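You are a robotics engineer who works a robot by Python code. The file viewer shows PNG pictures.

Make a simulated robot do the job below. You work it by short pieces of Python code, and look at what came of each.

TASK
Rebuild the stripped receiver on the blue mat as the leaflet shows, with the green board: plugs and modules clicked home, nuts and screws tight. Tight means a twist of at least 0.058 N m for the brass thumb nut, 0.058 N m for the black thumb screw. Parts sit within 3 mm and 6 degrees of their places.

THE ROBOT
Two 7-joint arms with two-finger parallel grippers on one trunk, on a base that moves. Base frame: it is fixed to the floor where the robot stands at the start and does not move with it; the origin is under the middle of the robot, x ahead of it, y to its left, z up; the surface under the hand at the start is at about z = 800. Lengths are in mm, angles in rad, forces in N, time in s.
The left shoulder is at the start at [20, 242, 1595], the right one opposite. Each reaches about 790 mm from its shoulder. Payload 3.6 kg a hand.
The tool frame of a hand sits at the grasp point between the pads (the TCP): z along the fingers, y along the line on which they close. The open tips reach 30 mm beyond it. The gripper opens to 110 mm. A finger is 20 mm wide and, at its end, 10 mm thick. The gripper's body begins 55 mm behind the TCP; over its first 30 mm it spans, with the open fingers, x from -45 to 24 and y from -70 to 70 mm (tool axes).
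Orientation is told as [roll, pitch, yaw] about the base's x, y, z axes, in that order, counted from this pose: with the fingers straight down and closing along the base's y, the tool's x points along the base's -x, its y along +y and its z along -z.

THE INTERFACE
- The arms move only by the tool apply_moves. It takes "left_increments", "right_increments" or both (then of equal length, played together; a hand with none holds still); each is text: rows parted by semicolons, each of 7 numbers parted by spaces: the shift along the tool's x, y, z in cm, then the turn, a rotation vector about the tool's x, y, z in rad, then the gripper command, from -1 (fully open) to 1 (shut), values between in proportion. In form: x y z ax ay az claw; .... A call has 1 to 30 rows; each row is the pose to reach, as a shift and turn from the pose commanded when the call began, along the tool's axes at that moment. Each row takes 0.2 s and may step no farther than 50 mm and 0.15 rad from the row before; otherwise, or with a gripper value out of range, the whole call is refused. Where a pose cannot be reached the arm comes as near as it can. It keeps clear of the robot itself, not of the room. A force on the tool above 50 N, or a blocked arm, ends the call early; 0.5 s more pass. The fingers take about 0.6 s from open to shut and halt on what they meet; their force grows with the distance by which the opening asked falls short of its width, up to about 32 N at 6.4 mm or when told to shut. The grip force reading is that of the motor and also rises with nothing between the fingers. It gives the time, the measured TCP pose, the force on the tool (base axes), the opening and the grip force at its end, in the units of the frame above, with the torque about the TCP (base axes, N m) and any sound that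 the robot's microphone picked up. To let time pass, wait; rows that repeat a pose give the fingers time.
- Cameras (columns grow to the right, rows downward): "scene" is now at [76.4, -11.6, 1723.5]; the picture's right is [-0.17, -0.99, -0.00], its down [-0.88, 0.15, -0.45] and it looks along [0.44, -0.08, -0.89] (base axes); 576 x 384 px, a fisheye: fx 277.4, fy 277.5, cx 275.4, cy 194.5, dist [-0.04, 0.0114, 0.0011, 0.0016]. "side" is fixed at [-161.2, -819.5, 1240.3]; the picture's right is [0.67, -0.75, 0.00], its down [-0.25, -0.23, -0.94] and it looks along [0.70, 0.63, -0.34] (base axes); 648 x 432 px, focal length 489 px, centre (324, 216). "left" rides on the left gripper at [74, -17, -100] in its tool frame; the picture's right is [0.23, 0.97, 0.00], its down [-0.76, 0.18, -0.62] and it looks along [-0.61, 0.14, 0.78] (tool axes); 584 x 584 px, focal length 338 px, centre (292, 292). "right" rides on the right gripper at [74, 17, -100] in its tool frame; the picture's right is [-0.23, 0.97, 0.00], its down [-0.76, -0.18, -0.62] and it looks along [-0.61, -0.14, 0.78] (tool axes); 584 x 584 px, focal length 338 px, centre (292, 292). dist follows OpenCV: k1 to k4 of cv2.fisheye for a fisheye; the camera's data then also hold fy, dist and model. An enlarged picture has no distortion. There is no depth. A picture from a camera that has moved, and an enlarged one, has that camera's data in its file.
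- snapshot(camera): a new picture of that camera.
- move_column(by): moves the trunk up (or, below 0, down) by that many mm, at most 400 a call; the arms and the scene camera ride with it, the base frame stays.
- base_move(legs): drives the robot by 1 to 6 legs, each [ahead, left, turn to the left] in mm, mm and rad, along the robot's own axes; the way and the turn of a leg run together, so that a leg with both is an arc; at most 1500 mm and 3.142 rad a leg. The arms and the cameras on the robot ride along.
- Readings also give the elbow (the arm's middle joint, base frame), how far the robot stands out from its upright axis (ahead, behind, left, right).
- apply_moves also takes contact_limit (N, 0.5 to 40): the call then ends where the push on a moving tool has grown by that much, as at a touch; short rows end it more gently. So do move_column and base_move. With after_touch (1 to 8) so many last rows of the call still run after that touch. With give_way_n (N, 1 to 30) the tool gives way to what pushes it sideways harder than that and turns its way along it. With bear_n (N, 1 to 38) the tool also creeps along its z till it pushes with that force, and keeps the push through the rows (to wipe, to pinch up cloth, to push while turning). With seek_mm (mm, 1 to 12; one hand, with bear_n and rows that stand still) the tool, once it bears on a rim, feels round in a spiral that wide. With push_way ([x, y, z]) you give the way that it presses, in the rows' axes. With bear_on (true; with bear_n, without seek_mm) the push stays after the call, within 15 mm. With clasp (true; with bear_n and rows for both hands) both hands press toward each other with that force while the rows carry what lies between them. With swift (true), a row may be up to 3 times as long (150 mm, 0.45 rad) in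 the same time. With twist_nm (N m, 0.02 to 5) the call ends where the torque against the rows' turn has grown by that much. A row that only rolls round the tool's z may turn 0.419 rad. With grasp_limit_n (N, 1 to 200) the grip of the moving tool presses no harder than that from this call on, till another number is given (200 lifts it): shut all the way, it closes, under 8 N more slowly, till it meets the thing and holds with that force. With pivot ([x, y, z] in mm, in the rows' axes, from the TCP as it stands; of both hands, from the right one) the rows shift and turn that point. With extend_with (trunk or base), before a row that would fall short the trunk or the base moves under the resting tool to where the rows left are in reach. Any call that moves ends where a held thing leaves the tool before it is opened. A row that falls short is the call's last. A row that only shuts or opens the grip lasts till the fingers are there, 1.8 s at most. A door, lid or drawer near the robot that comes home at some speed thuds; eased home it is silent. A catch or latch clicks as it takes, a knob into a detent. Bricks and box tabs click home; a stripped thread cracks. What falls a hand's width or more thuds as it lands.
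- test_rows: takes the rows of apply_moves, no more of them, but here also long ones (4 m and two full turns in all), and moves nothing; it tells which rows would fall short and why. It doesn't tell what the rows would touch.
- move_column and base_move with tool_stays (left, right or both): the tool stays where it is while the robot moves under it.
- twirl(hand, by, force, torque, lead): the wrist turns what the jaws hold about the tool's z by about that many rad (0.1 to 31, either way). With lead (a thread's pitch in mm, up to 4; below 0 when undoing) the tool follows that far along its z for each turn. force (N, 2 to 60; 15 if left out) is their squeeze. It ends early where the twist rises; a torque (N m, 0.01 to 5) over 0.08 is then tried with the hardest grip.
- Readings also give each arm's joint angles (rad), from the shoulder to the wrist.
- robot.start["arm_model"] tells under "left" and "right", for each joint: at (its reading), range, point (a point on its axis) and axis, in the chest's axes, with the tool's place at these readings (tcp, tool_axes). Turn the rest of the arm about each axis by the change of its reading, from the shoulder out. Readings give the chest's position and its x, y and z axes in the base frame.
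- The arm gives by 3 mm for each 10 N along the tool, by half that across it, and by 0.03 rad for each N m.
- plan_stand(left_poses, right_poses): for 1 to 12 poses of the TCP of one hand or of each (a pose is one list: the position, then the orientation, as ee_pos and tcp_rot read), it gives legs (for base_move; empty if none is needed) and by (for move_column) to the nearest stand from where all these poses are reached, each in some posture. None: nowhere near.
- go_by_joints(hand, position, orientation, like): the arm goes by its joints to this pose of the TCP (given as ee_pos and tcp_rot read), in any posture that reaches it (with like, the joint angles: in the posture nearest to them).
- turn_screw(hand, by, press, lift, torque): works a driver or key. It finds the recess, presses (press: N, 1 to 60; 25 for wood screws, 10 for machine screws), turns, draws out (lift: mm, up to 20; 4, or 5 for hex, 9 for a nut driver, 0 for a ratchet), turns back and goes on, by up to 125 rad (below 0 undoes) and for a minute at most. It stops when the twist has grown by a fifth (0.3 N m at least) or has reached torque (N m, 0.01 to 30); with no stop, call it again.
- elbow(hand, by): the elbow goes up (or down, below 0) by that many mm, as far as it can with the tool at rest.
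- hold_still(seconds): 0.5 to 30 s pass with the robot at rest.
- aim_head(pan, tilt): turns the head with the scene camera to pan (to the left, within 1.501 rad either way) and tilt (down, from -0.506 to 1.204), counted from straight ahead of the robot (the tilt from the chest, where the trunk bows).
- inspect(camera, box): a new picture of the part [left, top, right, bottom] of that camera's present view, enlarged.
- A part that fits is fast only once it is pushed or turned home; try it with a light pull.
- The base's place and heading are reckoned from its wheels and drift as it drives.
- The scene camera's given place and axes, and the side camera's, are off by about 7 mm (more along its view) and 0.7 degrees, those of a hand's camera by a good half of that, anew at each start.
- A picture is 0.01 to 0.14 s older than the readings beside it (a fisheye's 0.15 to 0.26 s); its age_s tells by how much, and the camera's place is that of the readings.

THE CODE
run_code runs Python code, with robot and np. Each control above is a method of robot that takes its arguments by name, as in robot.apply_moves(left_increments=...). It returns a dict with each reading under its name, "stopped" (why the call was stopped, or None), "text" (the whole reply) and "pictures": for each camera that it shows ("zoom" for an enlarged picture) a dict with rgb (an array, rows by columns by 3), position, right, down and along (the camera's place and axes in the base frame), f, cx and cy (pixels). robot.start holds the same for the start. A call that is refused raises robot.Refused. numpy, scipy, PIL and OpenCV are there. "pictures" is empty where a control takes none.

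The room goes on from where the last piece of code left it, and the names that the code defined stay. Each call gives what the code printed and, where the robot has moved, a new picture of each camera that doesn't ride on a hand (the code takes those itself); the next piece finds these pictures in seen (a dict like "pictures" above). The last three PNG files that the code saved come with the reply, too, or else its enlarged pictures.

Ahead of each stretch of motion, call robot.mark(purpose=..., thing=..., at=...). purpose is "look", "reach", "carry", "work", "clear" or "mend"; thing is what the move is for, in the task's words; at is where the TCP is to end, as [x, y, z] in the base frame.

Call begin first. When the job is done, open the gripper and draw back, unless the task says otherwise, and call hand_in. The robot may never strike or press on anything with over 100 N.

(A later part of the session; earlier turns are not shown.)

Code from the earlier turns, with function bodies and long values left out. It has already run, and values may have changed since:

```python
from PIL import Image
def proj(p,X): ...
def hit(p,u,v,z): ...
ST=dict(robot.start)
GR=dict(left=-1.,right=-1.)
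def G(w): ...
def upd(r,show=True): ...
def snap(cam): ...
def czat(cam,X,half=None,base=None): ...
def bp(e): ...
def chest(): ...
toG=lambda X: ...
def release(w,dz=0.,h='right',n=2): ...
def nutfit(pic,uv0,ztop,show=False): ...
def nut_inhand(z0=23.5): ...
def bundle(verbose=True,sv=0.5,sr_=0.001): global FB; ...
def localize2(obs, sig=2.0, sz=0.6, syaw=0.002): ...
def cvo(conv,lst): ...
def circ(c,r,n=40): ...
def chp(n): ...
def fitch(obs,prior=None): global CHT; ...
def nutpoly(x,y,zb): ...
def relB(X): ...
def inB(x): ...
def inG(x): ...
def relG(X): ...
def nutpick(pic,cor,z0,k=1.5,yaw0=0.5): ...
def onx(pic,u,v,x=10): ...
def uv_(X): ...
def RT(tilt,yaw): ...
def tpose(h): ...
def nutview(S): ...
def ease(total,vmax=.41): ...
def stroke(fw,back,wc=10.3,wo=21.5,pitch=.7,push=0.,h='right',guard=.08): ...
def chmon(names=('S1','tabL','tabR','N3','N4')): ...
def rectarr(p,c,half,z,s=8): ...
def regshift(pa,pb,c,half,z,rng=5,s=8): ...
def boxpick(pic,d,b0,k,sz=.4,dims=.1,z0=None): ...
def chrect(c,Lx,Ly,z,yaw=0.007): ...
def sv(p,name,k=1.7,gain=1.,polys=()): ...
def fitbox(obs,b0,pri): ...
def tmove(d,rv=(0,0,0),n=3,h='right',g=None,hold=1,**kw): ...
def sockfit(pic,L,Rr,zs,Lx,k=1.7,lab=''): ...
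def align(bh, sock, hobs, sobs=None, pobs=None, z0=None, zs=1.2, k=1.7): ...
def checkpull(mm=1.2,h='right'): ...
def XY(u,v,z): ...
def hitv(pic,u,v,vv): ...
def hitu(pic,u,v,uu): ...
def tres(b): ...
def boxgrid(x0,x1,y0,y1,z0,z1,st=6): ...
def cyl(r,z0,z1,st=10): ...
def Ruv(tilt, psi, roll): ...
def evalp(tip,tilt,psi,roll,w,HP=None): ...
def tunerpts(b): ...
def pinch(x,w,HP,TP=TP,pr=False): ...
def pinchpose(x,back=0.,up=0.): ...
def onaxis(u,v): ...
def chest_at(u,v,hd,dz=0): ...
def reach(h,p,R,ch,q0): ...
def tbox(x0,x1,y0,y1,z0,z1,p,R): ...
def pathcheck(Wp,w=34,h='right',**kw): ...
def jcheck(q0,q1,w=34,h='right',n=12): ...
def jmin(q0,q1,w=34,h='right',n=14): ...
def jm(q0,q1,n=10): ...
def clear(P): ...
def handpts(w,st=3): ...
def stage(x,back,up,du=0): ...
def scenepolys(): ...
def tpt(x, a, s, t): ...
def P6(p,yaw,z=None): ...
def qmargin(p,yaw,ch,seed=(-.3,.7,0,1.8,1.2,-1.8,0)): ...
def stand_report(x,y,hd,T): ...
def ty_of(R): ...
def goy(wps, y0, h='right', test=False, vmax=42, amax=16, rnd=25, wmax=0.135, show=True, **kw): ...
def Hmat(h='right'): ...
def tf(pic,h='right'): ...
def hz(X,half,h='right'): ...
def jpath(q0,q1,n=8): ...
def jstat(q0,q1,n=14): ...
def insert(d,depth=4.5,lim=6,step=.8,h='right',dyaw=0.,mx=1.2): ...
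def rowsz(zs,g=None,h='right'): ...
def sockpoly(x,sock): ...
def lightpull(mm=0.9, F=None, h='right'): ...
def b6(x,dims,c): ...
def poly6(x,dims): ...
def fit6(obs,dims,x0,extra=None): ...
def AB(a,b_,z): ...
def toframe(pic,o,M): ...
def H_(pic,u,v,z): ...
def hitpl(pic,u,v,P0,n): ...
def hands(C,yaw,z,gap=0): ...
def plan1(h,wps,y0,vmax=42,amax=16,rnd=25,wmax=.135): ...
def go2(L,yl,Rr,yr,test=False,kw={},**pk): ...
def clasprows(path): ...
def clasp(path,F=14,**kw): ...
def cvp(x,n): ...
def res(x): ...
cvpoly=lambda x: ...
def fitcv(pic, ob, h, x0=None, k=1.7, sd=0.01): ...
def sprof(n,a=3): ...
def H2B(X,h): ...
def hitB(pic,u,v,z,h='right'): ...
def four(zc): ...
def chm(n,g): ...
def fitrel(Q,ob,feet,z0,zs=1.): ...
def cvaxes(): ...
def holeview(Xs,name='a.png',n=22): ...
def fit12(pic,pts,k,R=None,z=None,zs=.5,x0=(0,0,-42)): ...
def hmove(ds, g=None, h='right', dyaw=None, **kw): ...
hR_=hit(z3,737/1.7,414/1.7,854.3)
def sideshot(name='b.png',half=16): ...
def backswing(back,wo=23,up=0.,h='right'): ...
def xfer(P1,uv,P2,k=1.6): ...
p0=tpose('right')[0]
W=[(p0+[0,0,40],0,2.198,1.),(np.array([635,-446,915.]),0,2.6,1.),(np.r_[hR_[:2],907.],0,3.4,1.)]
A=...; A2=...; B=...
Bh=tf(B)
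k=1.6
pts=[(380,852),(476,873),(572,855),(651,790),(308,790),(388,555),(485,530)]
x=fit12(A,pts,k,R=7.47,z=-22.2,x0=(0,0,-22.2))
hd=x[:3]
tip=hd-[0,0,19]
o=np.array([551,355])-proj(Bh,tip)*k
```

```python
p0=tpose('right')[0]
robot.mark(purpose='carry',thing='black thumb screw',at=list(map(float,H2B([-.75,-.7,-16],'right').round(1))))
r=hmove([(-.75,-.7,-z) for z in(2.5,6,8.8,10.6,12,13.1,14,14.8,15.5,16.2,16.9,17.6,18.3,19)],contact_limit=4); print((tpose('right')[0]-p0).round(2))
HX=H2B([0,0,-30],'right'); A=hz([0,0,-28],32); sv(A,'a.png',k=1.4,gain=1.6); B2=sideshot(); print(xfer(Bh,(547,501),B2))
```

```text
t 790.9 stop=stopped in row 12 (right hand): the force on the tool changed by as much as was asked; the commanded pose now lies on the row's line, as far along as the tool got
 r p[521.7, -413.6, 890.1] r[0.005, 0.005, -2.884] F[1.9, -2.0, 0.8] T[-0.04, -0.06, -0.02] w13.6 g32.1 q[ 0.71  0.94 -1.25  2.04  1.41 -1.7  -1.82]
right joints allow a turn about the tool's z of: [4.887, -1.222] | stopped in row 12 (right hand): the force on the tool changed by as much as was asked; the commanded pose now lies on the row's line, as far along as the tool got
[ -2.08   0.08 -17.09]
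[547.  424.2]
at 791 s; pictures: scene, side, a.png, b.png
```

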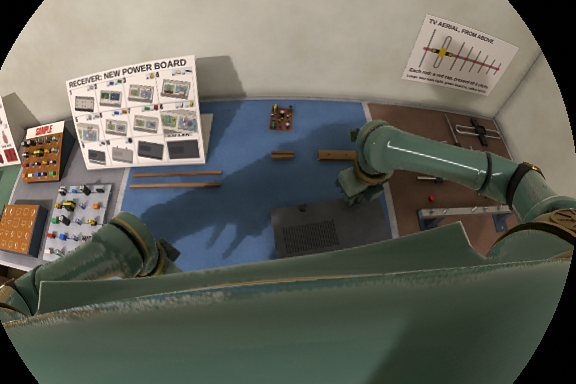

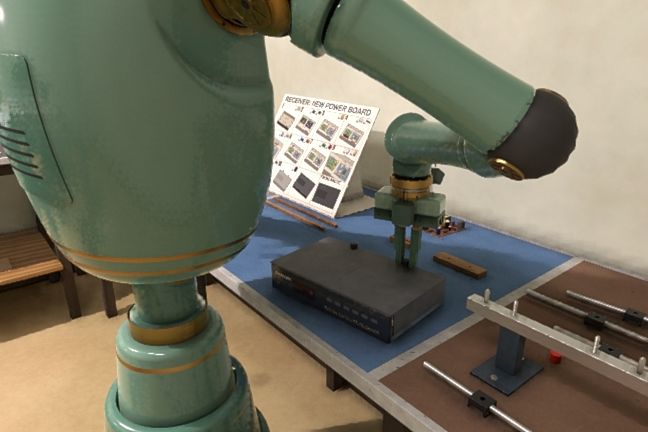

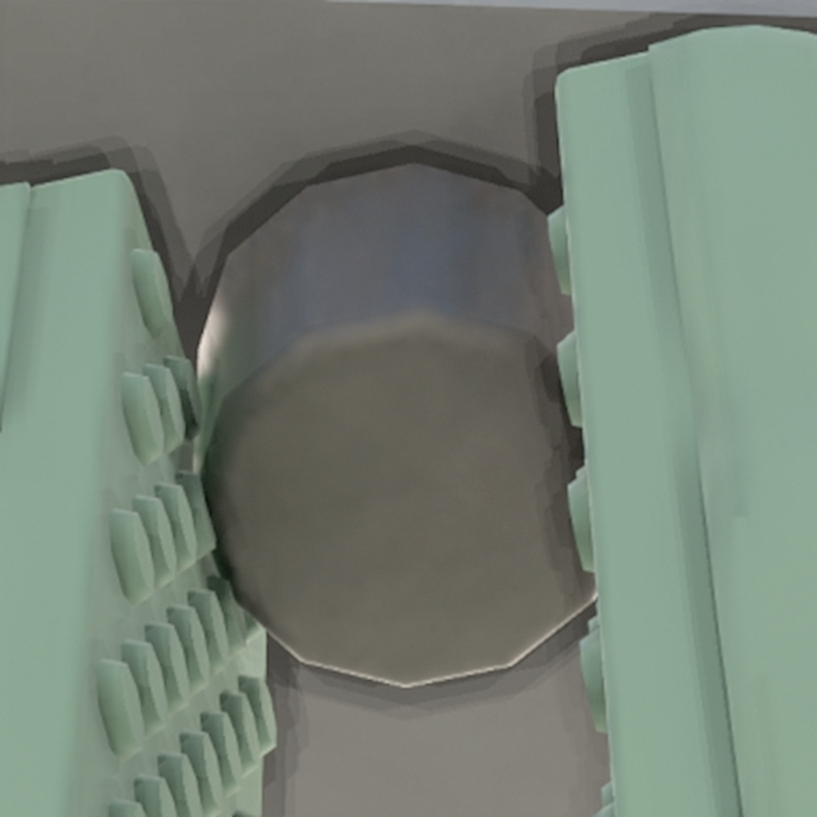

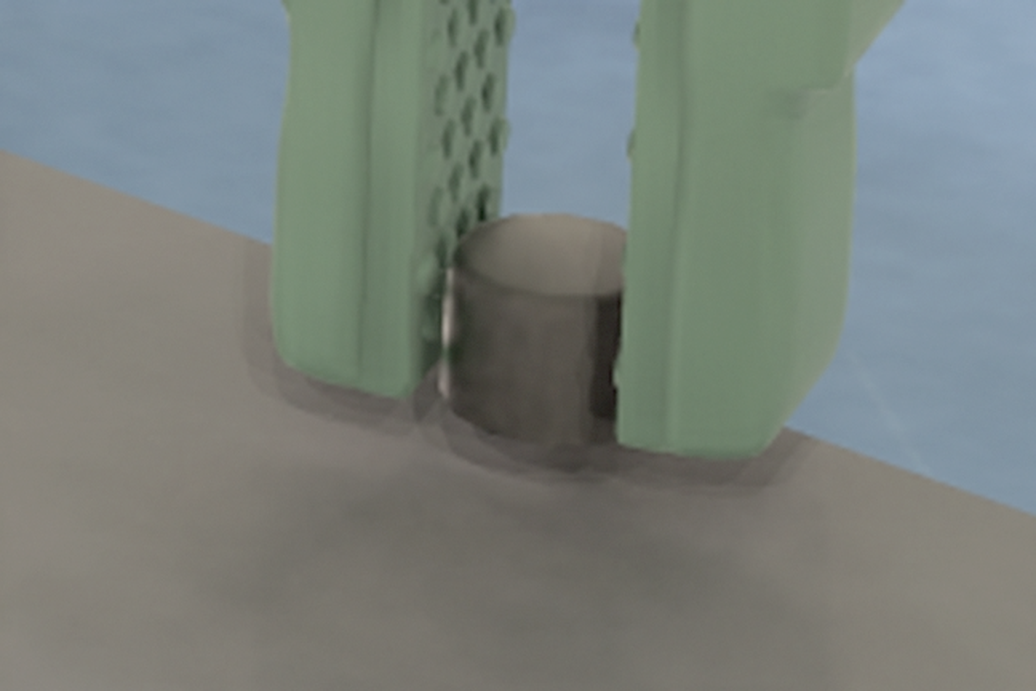

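```python
robot.mark(purpose='work',thing='black thumb screw',at=list(map(float,tpose('right')[0].round(1))))
def stroke2(fw,piv,sh=(0,0),wc=11.2,pitch=.7,push=.3,h='right',guard=.08):
    dz=pitch*fw/(2*np.pi)+push; s='%.4f %.4f %.4f'%(sh[0]/10,sh[1]/10,dz/10)
    rows=['0 0 0 0 0 0 %.4f'%G(wc),s+' 0 0 0 %.4f'%G(wc)]+[s+' 0 0 %.4f %.4f'%(a,G(wc)) for a in ease(fw)]
    r=robot.apply_moves(**{h+'_increments':'; '.join(rows)},twist_nm=guard,pivot=piv); GR[h]=G(wc); return upd(r)
R=tpose('right')[1]; sh=R.T@np.array([.22,-.24,0])
try:
    r=stroke2(4.6,[-.7,0,0],sh[:2]); ok=True
except robot.Refused as e: print('refused',e); ok=False
if ok and not r['stopped']:
    backswing(4.6,up=.2); A=hz([0,0,-28],32); sv(A,'a.png',k=1.6,gain=1.6); B2=sideshot()
```

```text
t 795.0 stop=None
 r p[521.4, -412.4, 889.3] r[0.0, -0.003, -1.199] F[-0.8, 0.0, 4.2] T[-0.02, 0.05, -0.01] w13.8 g14.0 q[ 0.54  0.88 -1.03  2.04  1.42 -1.83  2.75]
right joints allow a turn about the tool's z of: [0.175, -5.76]
t 798.9 stop=None
 r p[521.5, -414.1, 889.8] r[0.005, 0.004, -2.881] F[0.2, 0.6, 0.8] T[0.0, -0.03, 0.01] w22.6 g0.1 q[ 0.73  0.94 -1.28  2.04  1.41 -1.68 -1.82]
right joints allow a turn about the tool's z of: [4.887, -1.222]
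at 799 s; pictures: scene, side, a.png, b.png
```

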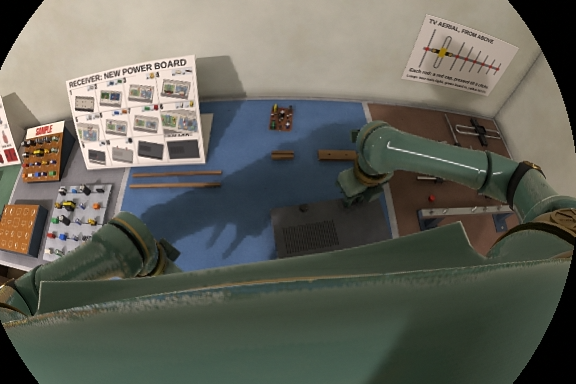

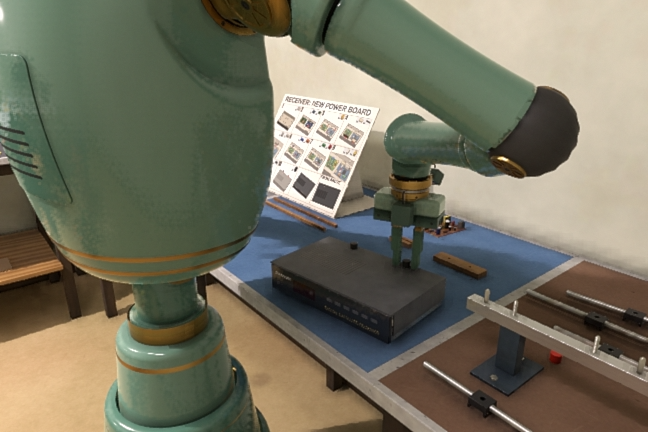

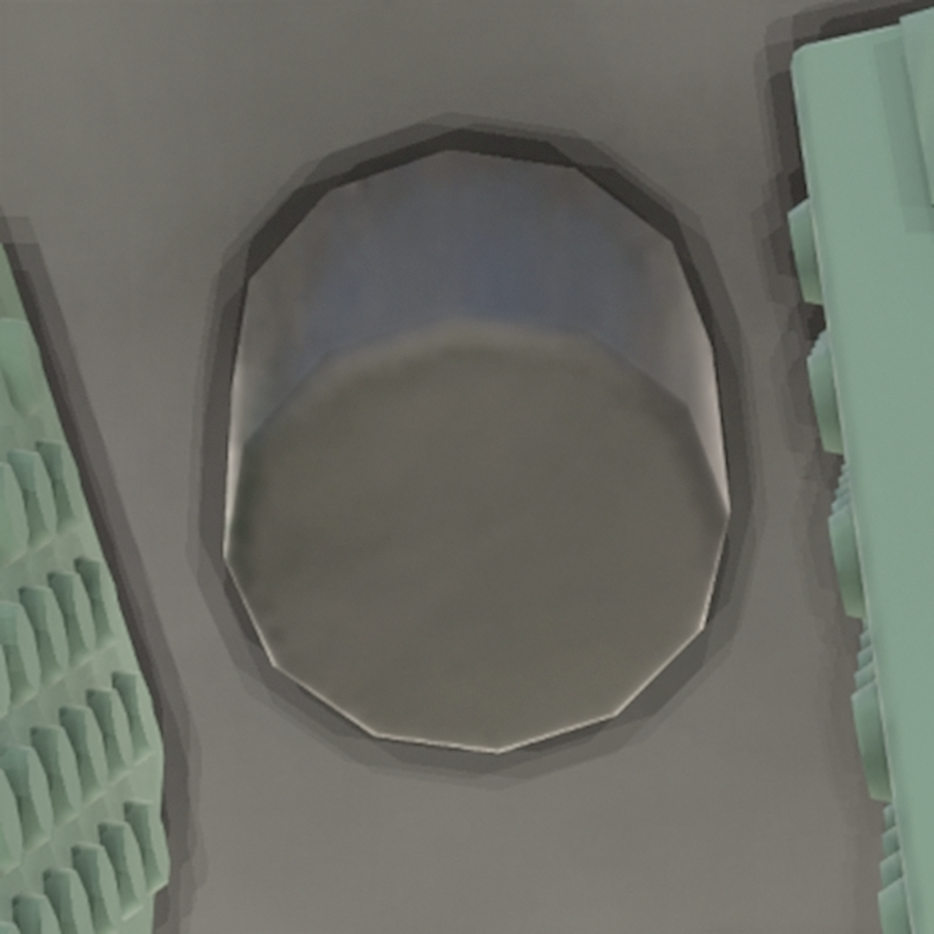

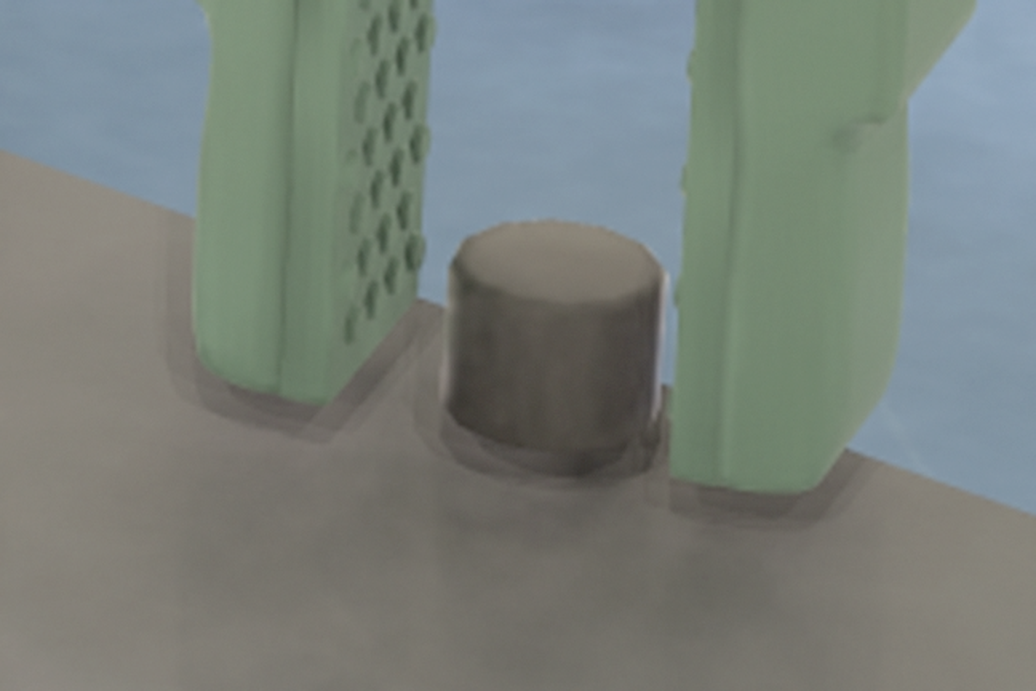

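```python
pts=[(224,557),(273,666),(375,737),(498,753),(615,717),(703,628),(730,515),(688,408),(590,337),(460,318),(335,354),(246,443)]
x=fit12(A,pts,1.6,R=7.47,z=-21.9,x0=(0,0,-21.9))
r=stroke(4.6,4.6,wc=11.2,wo=23,pitch=.7)
if not r['stopped']: r=stroke(4.6,4.6,wc=11.2,wo=23,pitch=.7)
if not r['stopped']: r=stroke(4.6,2.2,wc=11.2,wo=23,pitch=.7)
A=hz([0,0,-28],32); sv(A,'a.png',k=1.6,gain=1.6); B2=sideshot(); print(ST["right joints allow a turn about the tool's z of"])
```

```text
head [  0.809  -0.622 -21.773  -0.147   7.471] rms 1.07
turn t 802.5 None [0.9, -2.4, 0.8] [-0.15, 0.05, 0.02] 13.7 [0.003, -0.005, -1.203] [521.8, -415.4, 888.0] []
back t 805.7 None [0.003, 0.003, -2.878] [ 0.73  0.94 -1.27  2.04  1.41 -1.68 -1.83] []
turn t 809.3 None [-1.2, -2.6, 0.8] [-0.11, 0.07, 0.0] 14.0 [-0.002, -0.005, -1.201] [521.4, -413.6, 887.3] []
back t 812.8 None [0.004, 0.002, -2.881] [ 0.74  0.94 -1.29  2.03  1.41 -1.66 -1.83] []
turn t 817.0 None [-0.8, 0.0, -0.2] [0.03, -0.03, -0.02] 14.0 [0.002, -0.005, -1.201] [520.7, -413.0, 886.7] []
back t 819.5 None [0.0, -0.002, 1.0] [ 0.64  0.92 -1.16  2.03  1.41 -1.74  0.56] []
[2.443, -3.491]
at 819 s; pictures: scene, side, a.png, b.png
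```

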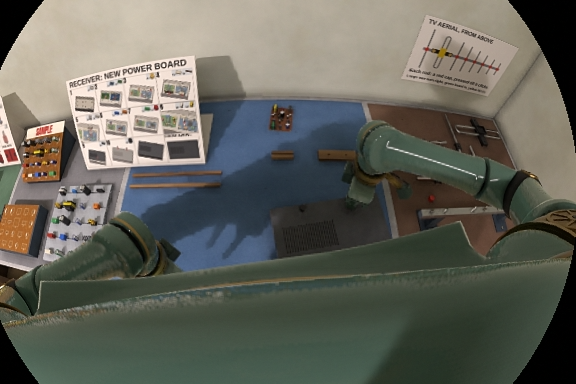

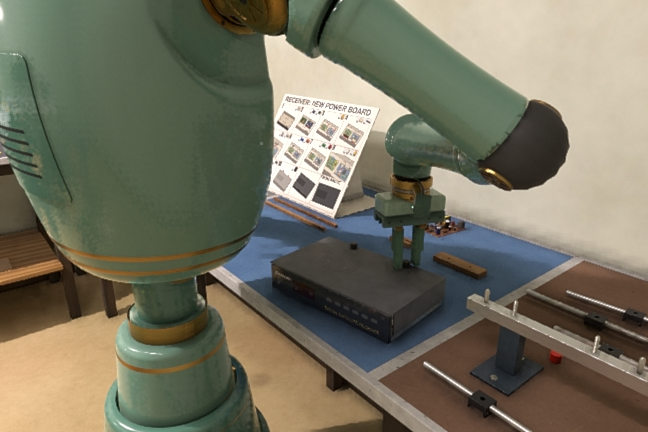

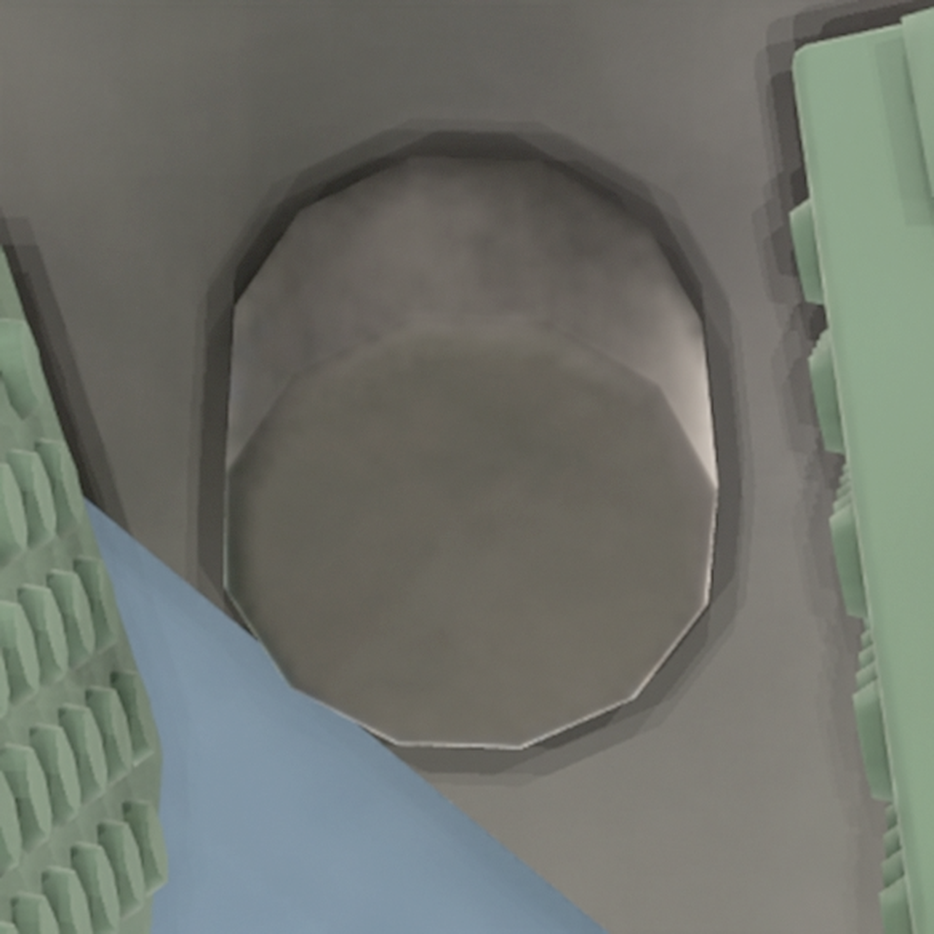

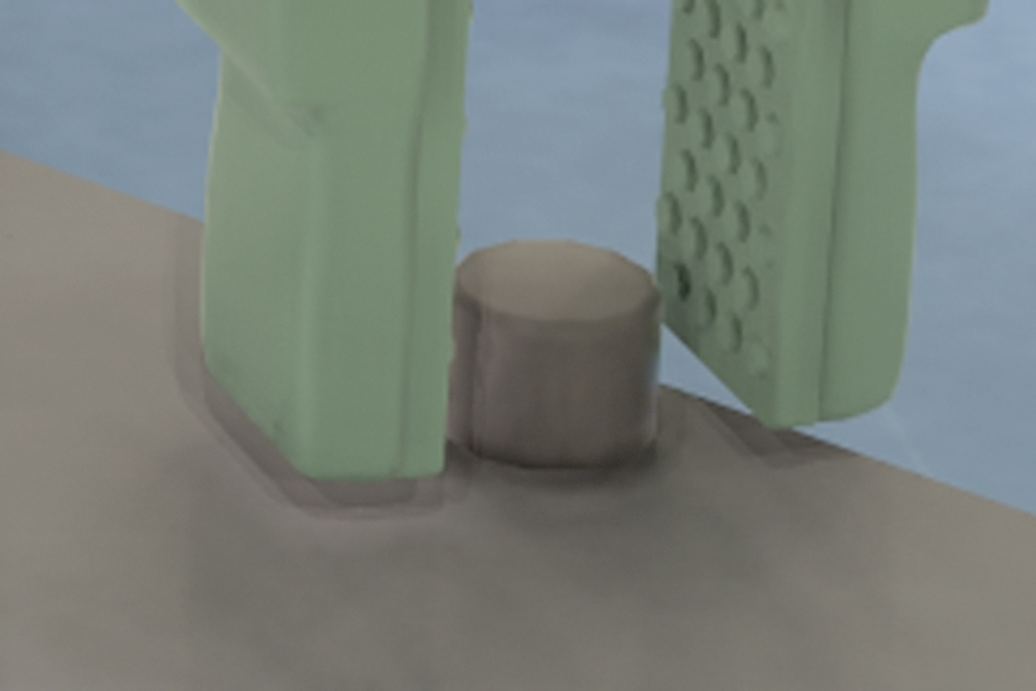

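```python
r=robot.twirl(hand='right',by=12,force=15,torque=0.09,lead=0.55); upd(r); GR['right']=G(ST['right_gripper_width'])
A=hz([0,0,-28],32); sv(A,'a.png',k=1.4,gain=1.6); B2=sideshot()
```

```text
t 857.9 stop=the twist at the wrist rose to the torque asked for
 r p[521.9, -412.5, 887.5] r[-0.002, 0.007, 1.286] F[-0.1, 0.8, -0.6] T[-0.05, -0.01, -0.03] w23.0 g0.0 q[ 0.71  0.93 -1.26  2.03  1.41 -1.69  0.29]
fingers rolled: 6.615 | strokes: 6 | stopped: the twist at the wrist rose to the torque asked for
at 858 s; pictures: scene, side, a.png, b.png
```

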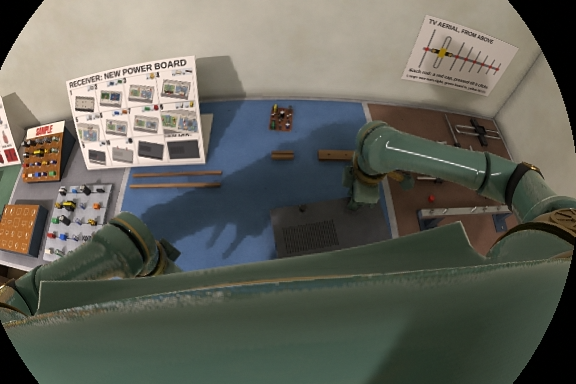

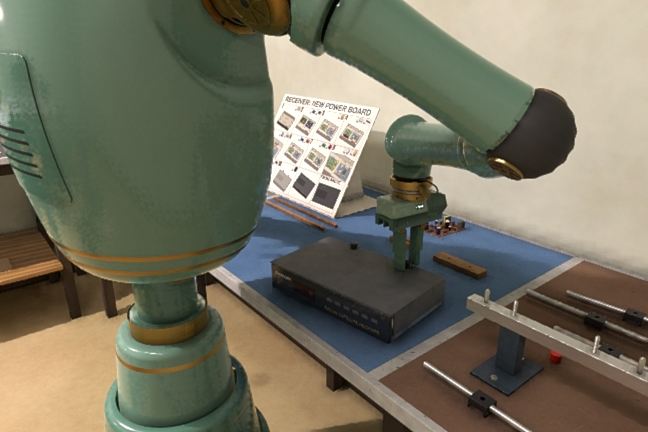

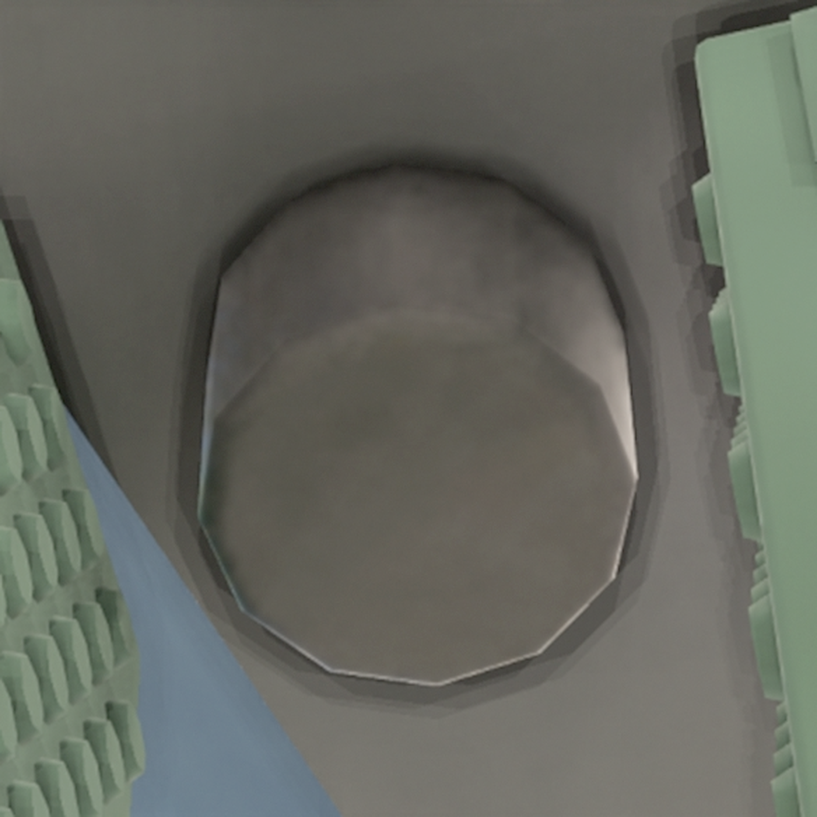

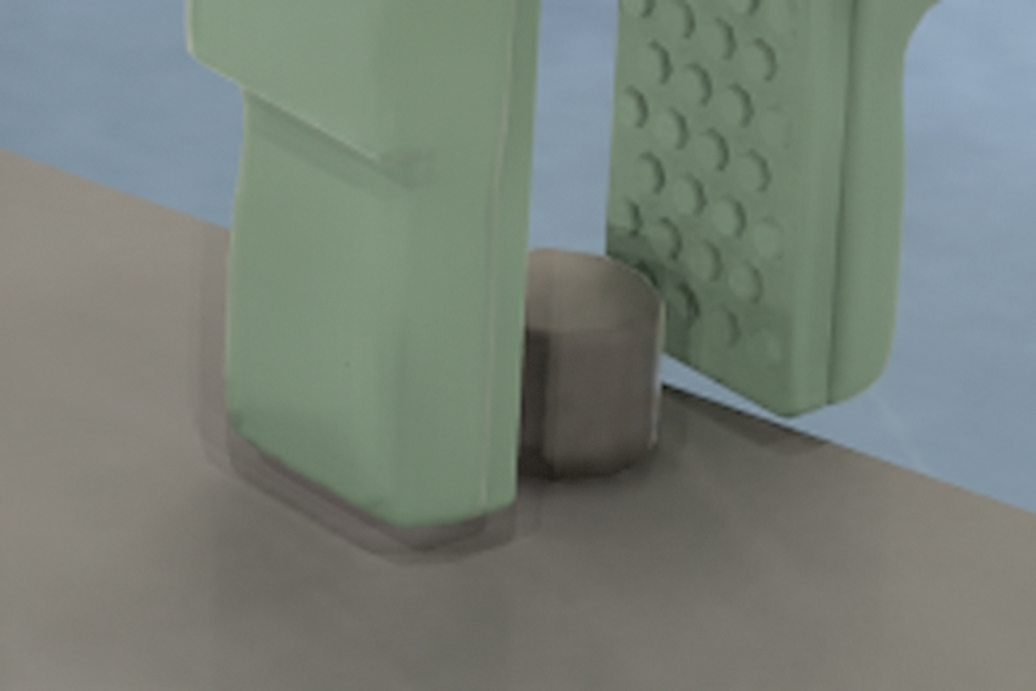

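```python
p0=tpose('right')[0]; pl=tpose('left')[0]
Wr=[(p0+[0,0,40],0,1.286,G(34)),(np.array([480,-475,1000.]),0,1.286,-1.)]
Wl=[(pl+[0,0,0],0,-.779,-1.)]
if go2(Wl,-.78,Wr,1.29,test=True,rnd=18,amax=13):
    robot.mark(purpose='clear',thing='black thumb screw',at=[480,-475,1000])
    SHOWL=True; go2(Wl,-.78,Wr,1.29,rnd=18,amax=13)
z=robot.inspect(camera='side',box=[260,225,470,365])['pictures']['zoom']; sv(z,'a.png',k=1.8,gain=1.5)
z=robot.inspect(camera='scene',box=[255,95,415,265])['pictures']['zoom']; sv(z,'b.png',k=1.7,gain=1.4)
Image.fromarray(np.vstack([np.hstack([np.asarray(robot.start['pictures']['side']['rgb']),np.asarray(snap('side')['rgb'])])])).save('c.png')
```

```text
7 rows: every row is in reach
t 860.4 stop=None
 l p[401.5, -4.3, 926.8] r[-0.001, -0.002, -0.779] F[0.3, 0.5, 0.0] T[0.05, -0.02, -0.01] w109.8 g0.1 q[ 0.37  0.78 -1.14  2.45  1.41 -2.23  1.38]
 r p[478.6, -474.4, 1000.7] r[-0.003, -0.001, 1.282] F[0.7, 0.7, -0.5] T[0.01, 0.01, 0.05] w109.6 g0.0 q[ 0.83  1.32 -1.16  2.39  1.7  -1.75  0.3 ]
left joints allow a turn about the tool's z of: [4.363, -1.745] | right joints allow a turn about the tool's z of: [2.618, -3.316]
at 860 s; pictures: scene, side, a.png, b.png, c.png
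```

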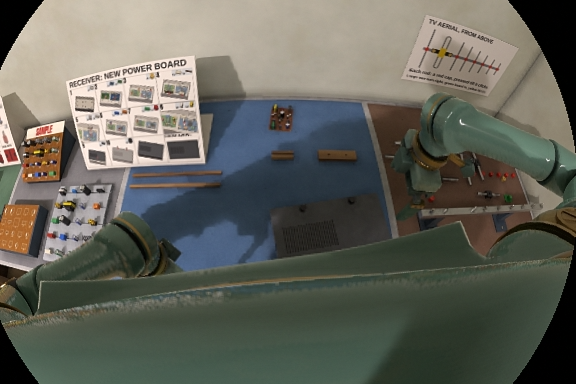

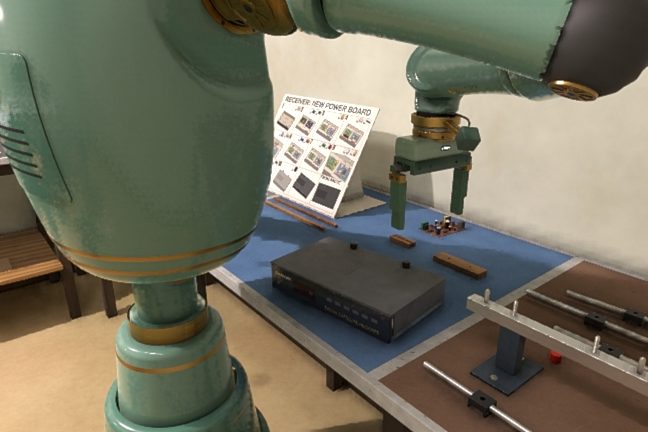

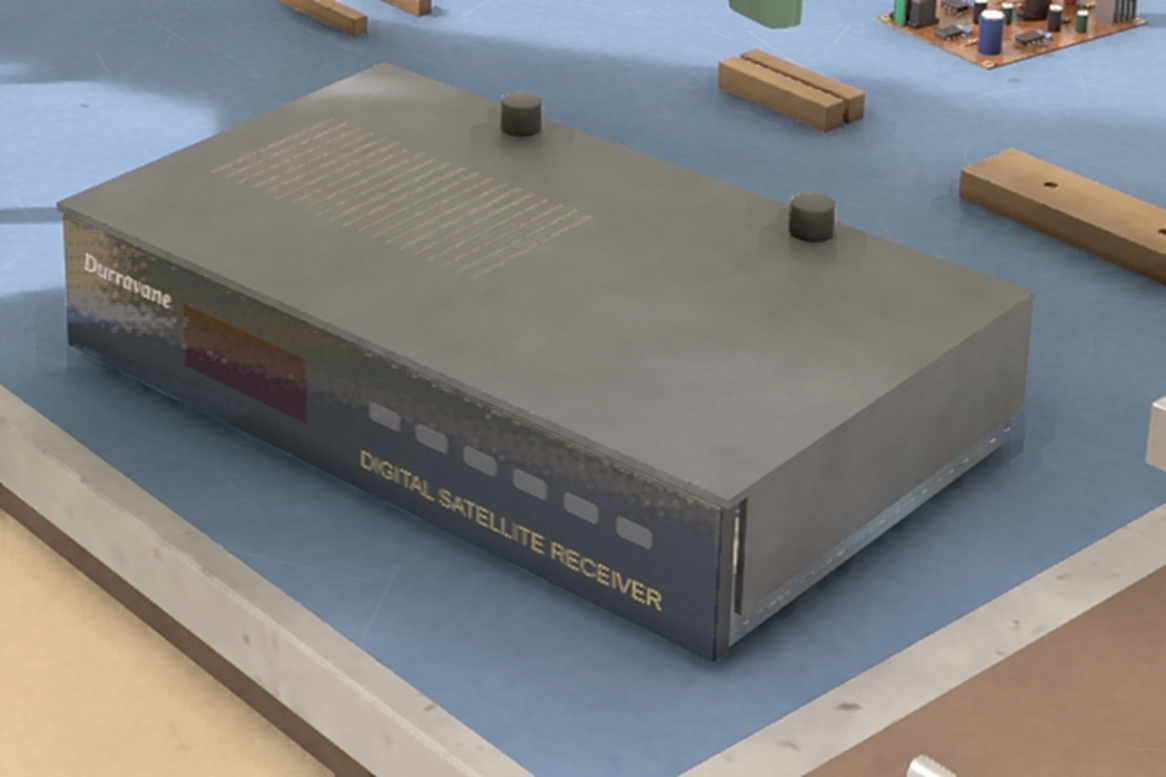

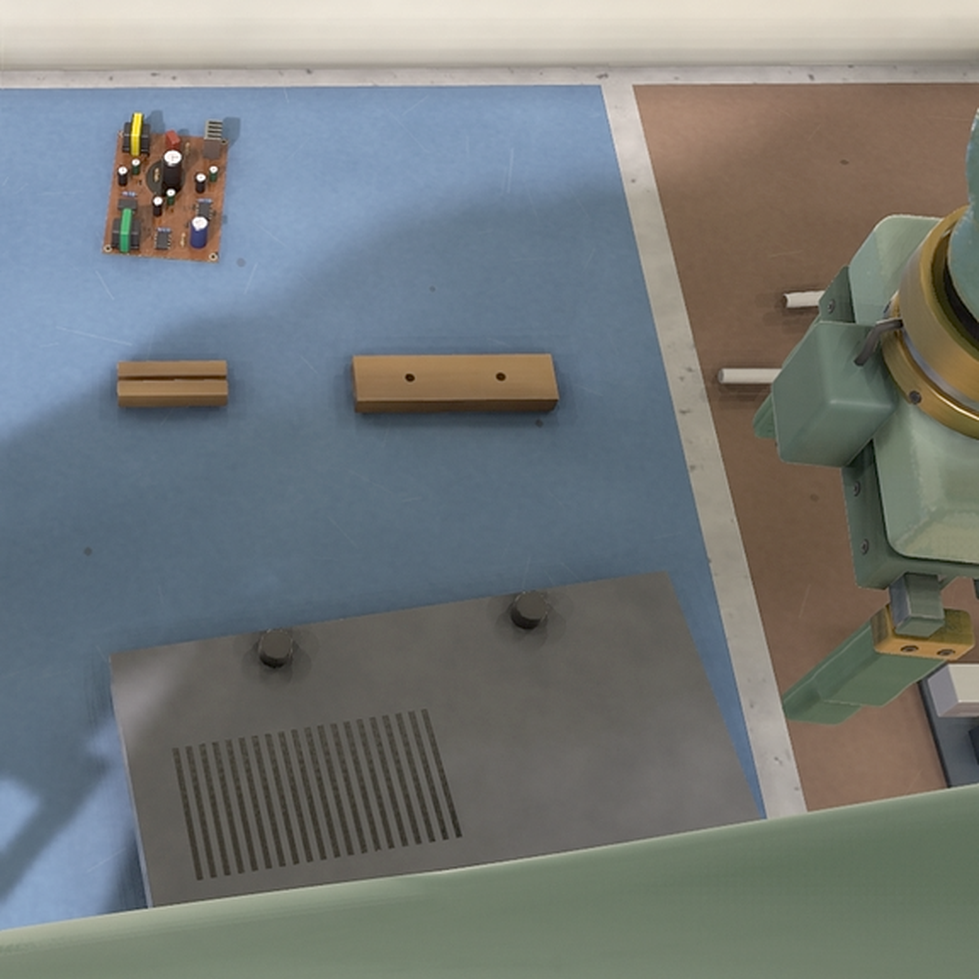

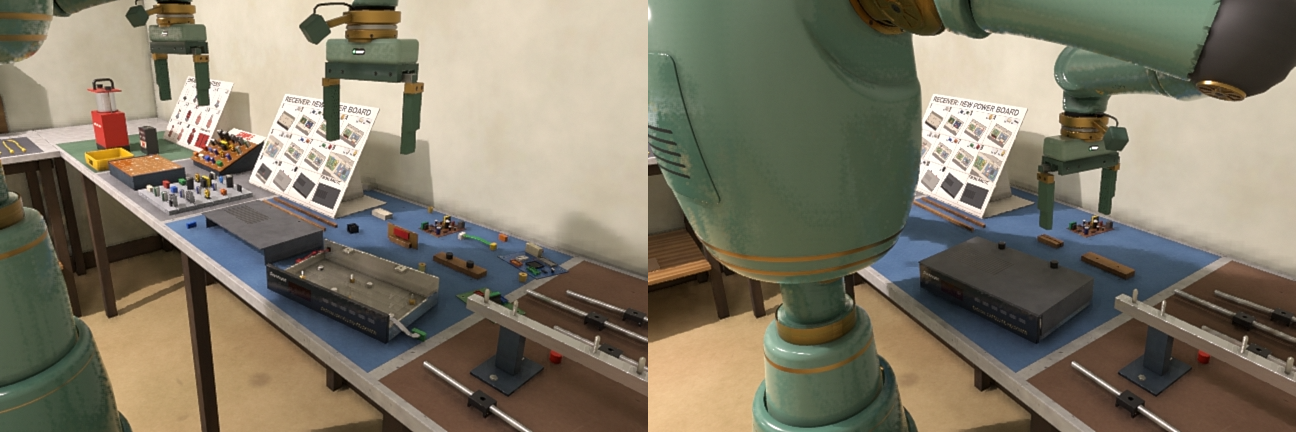

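Request:
hand_in()

```text
Handed in.
```

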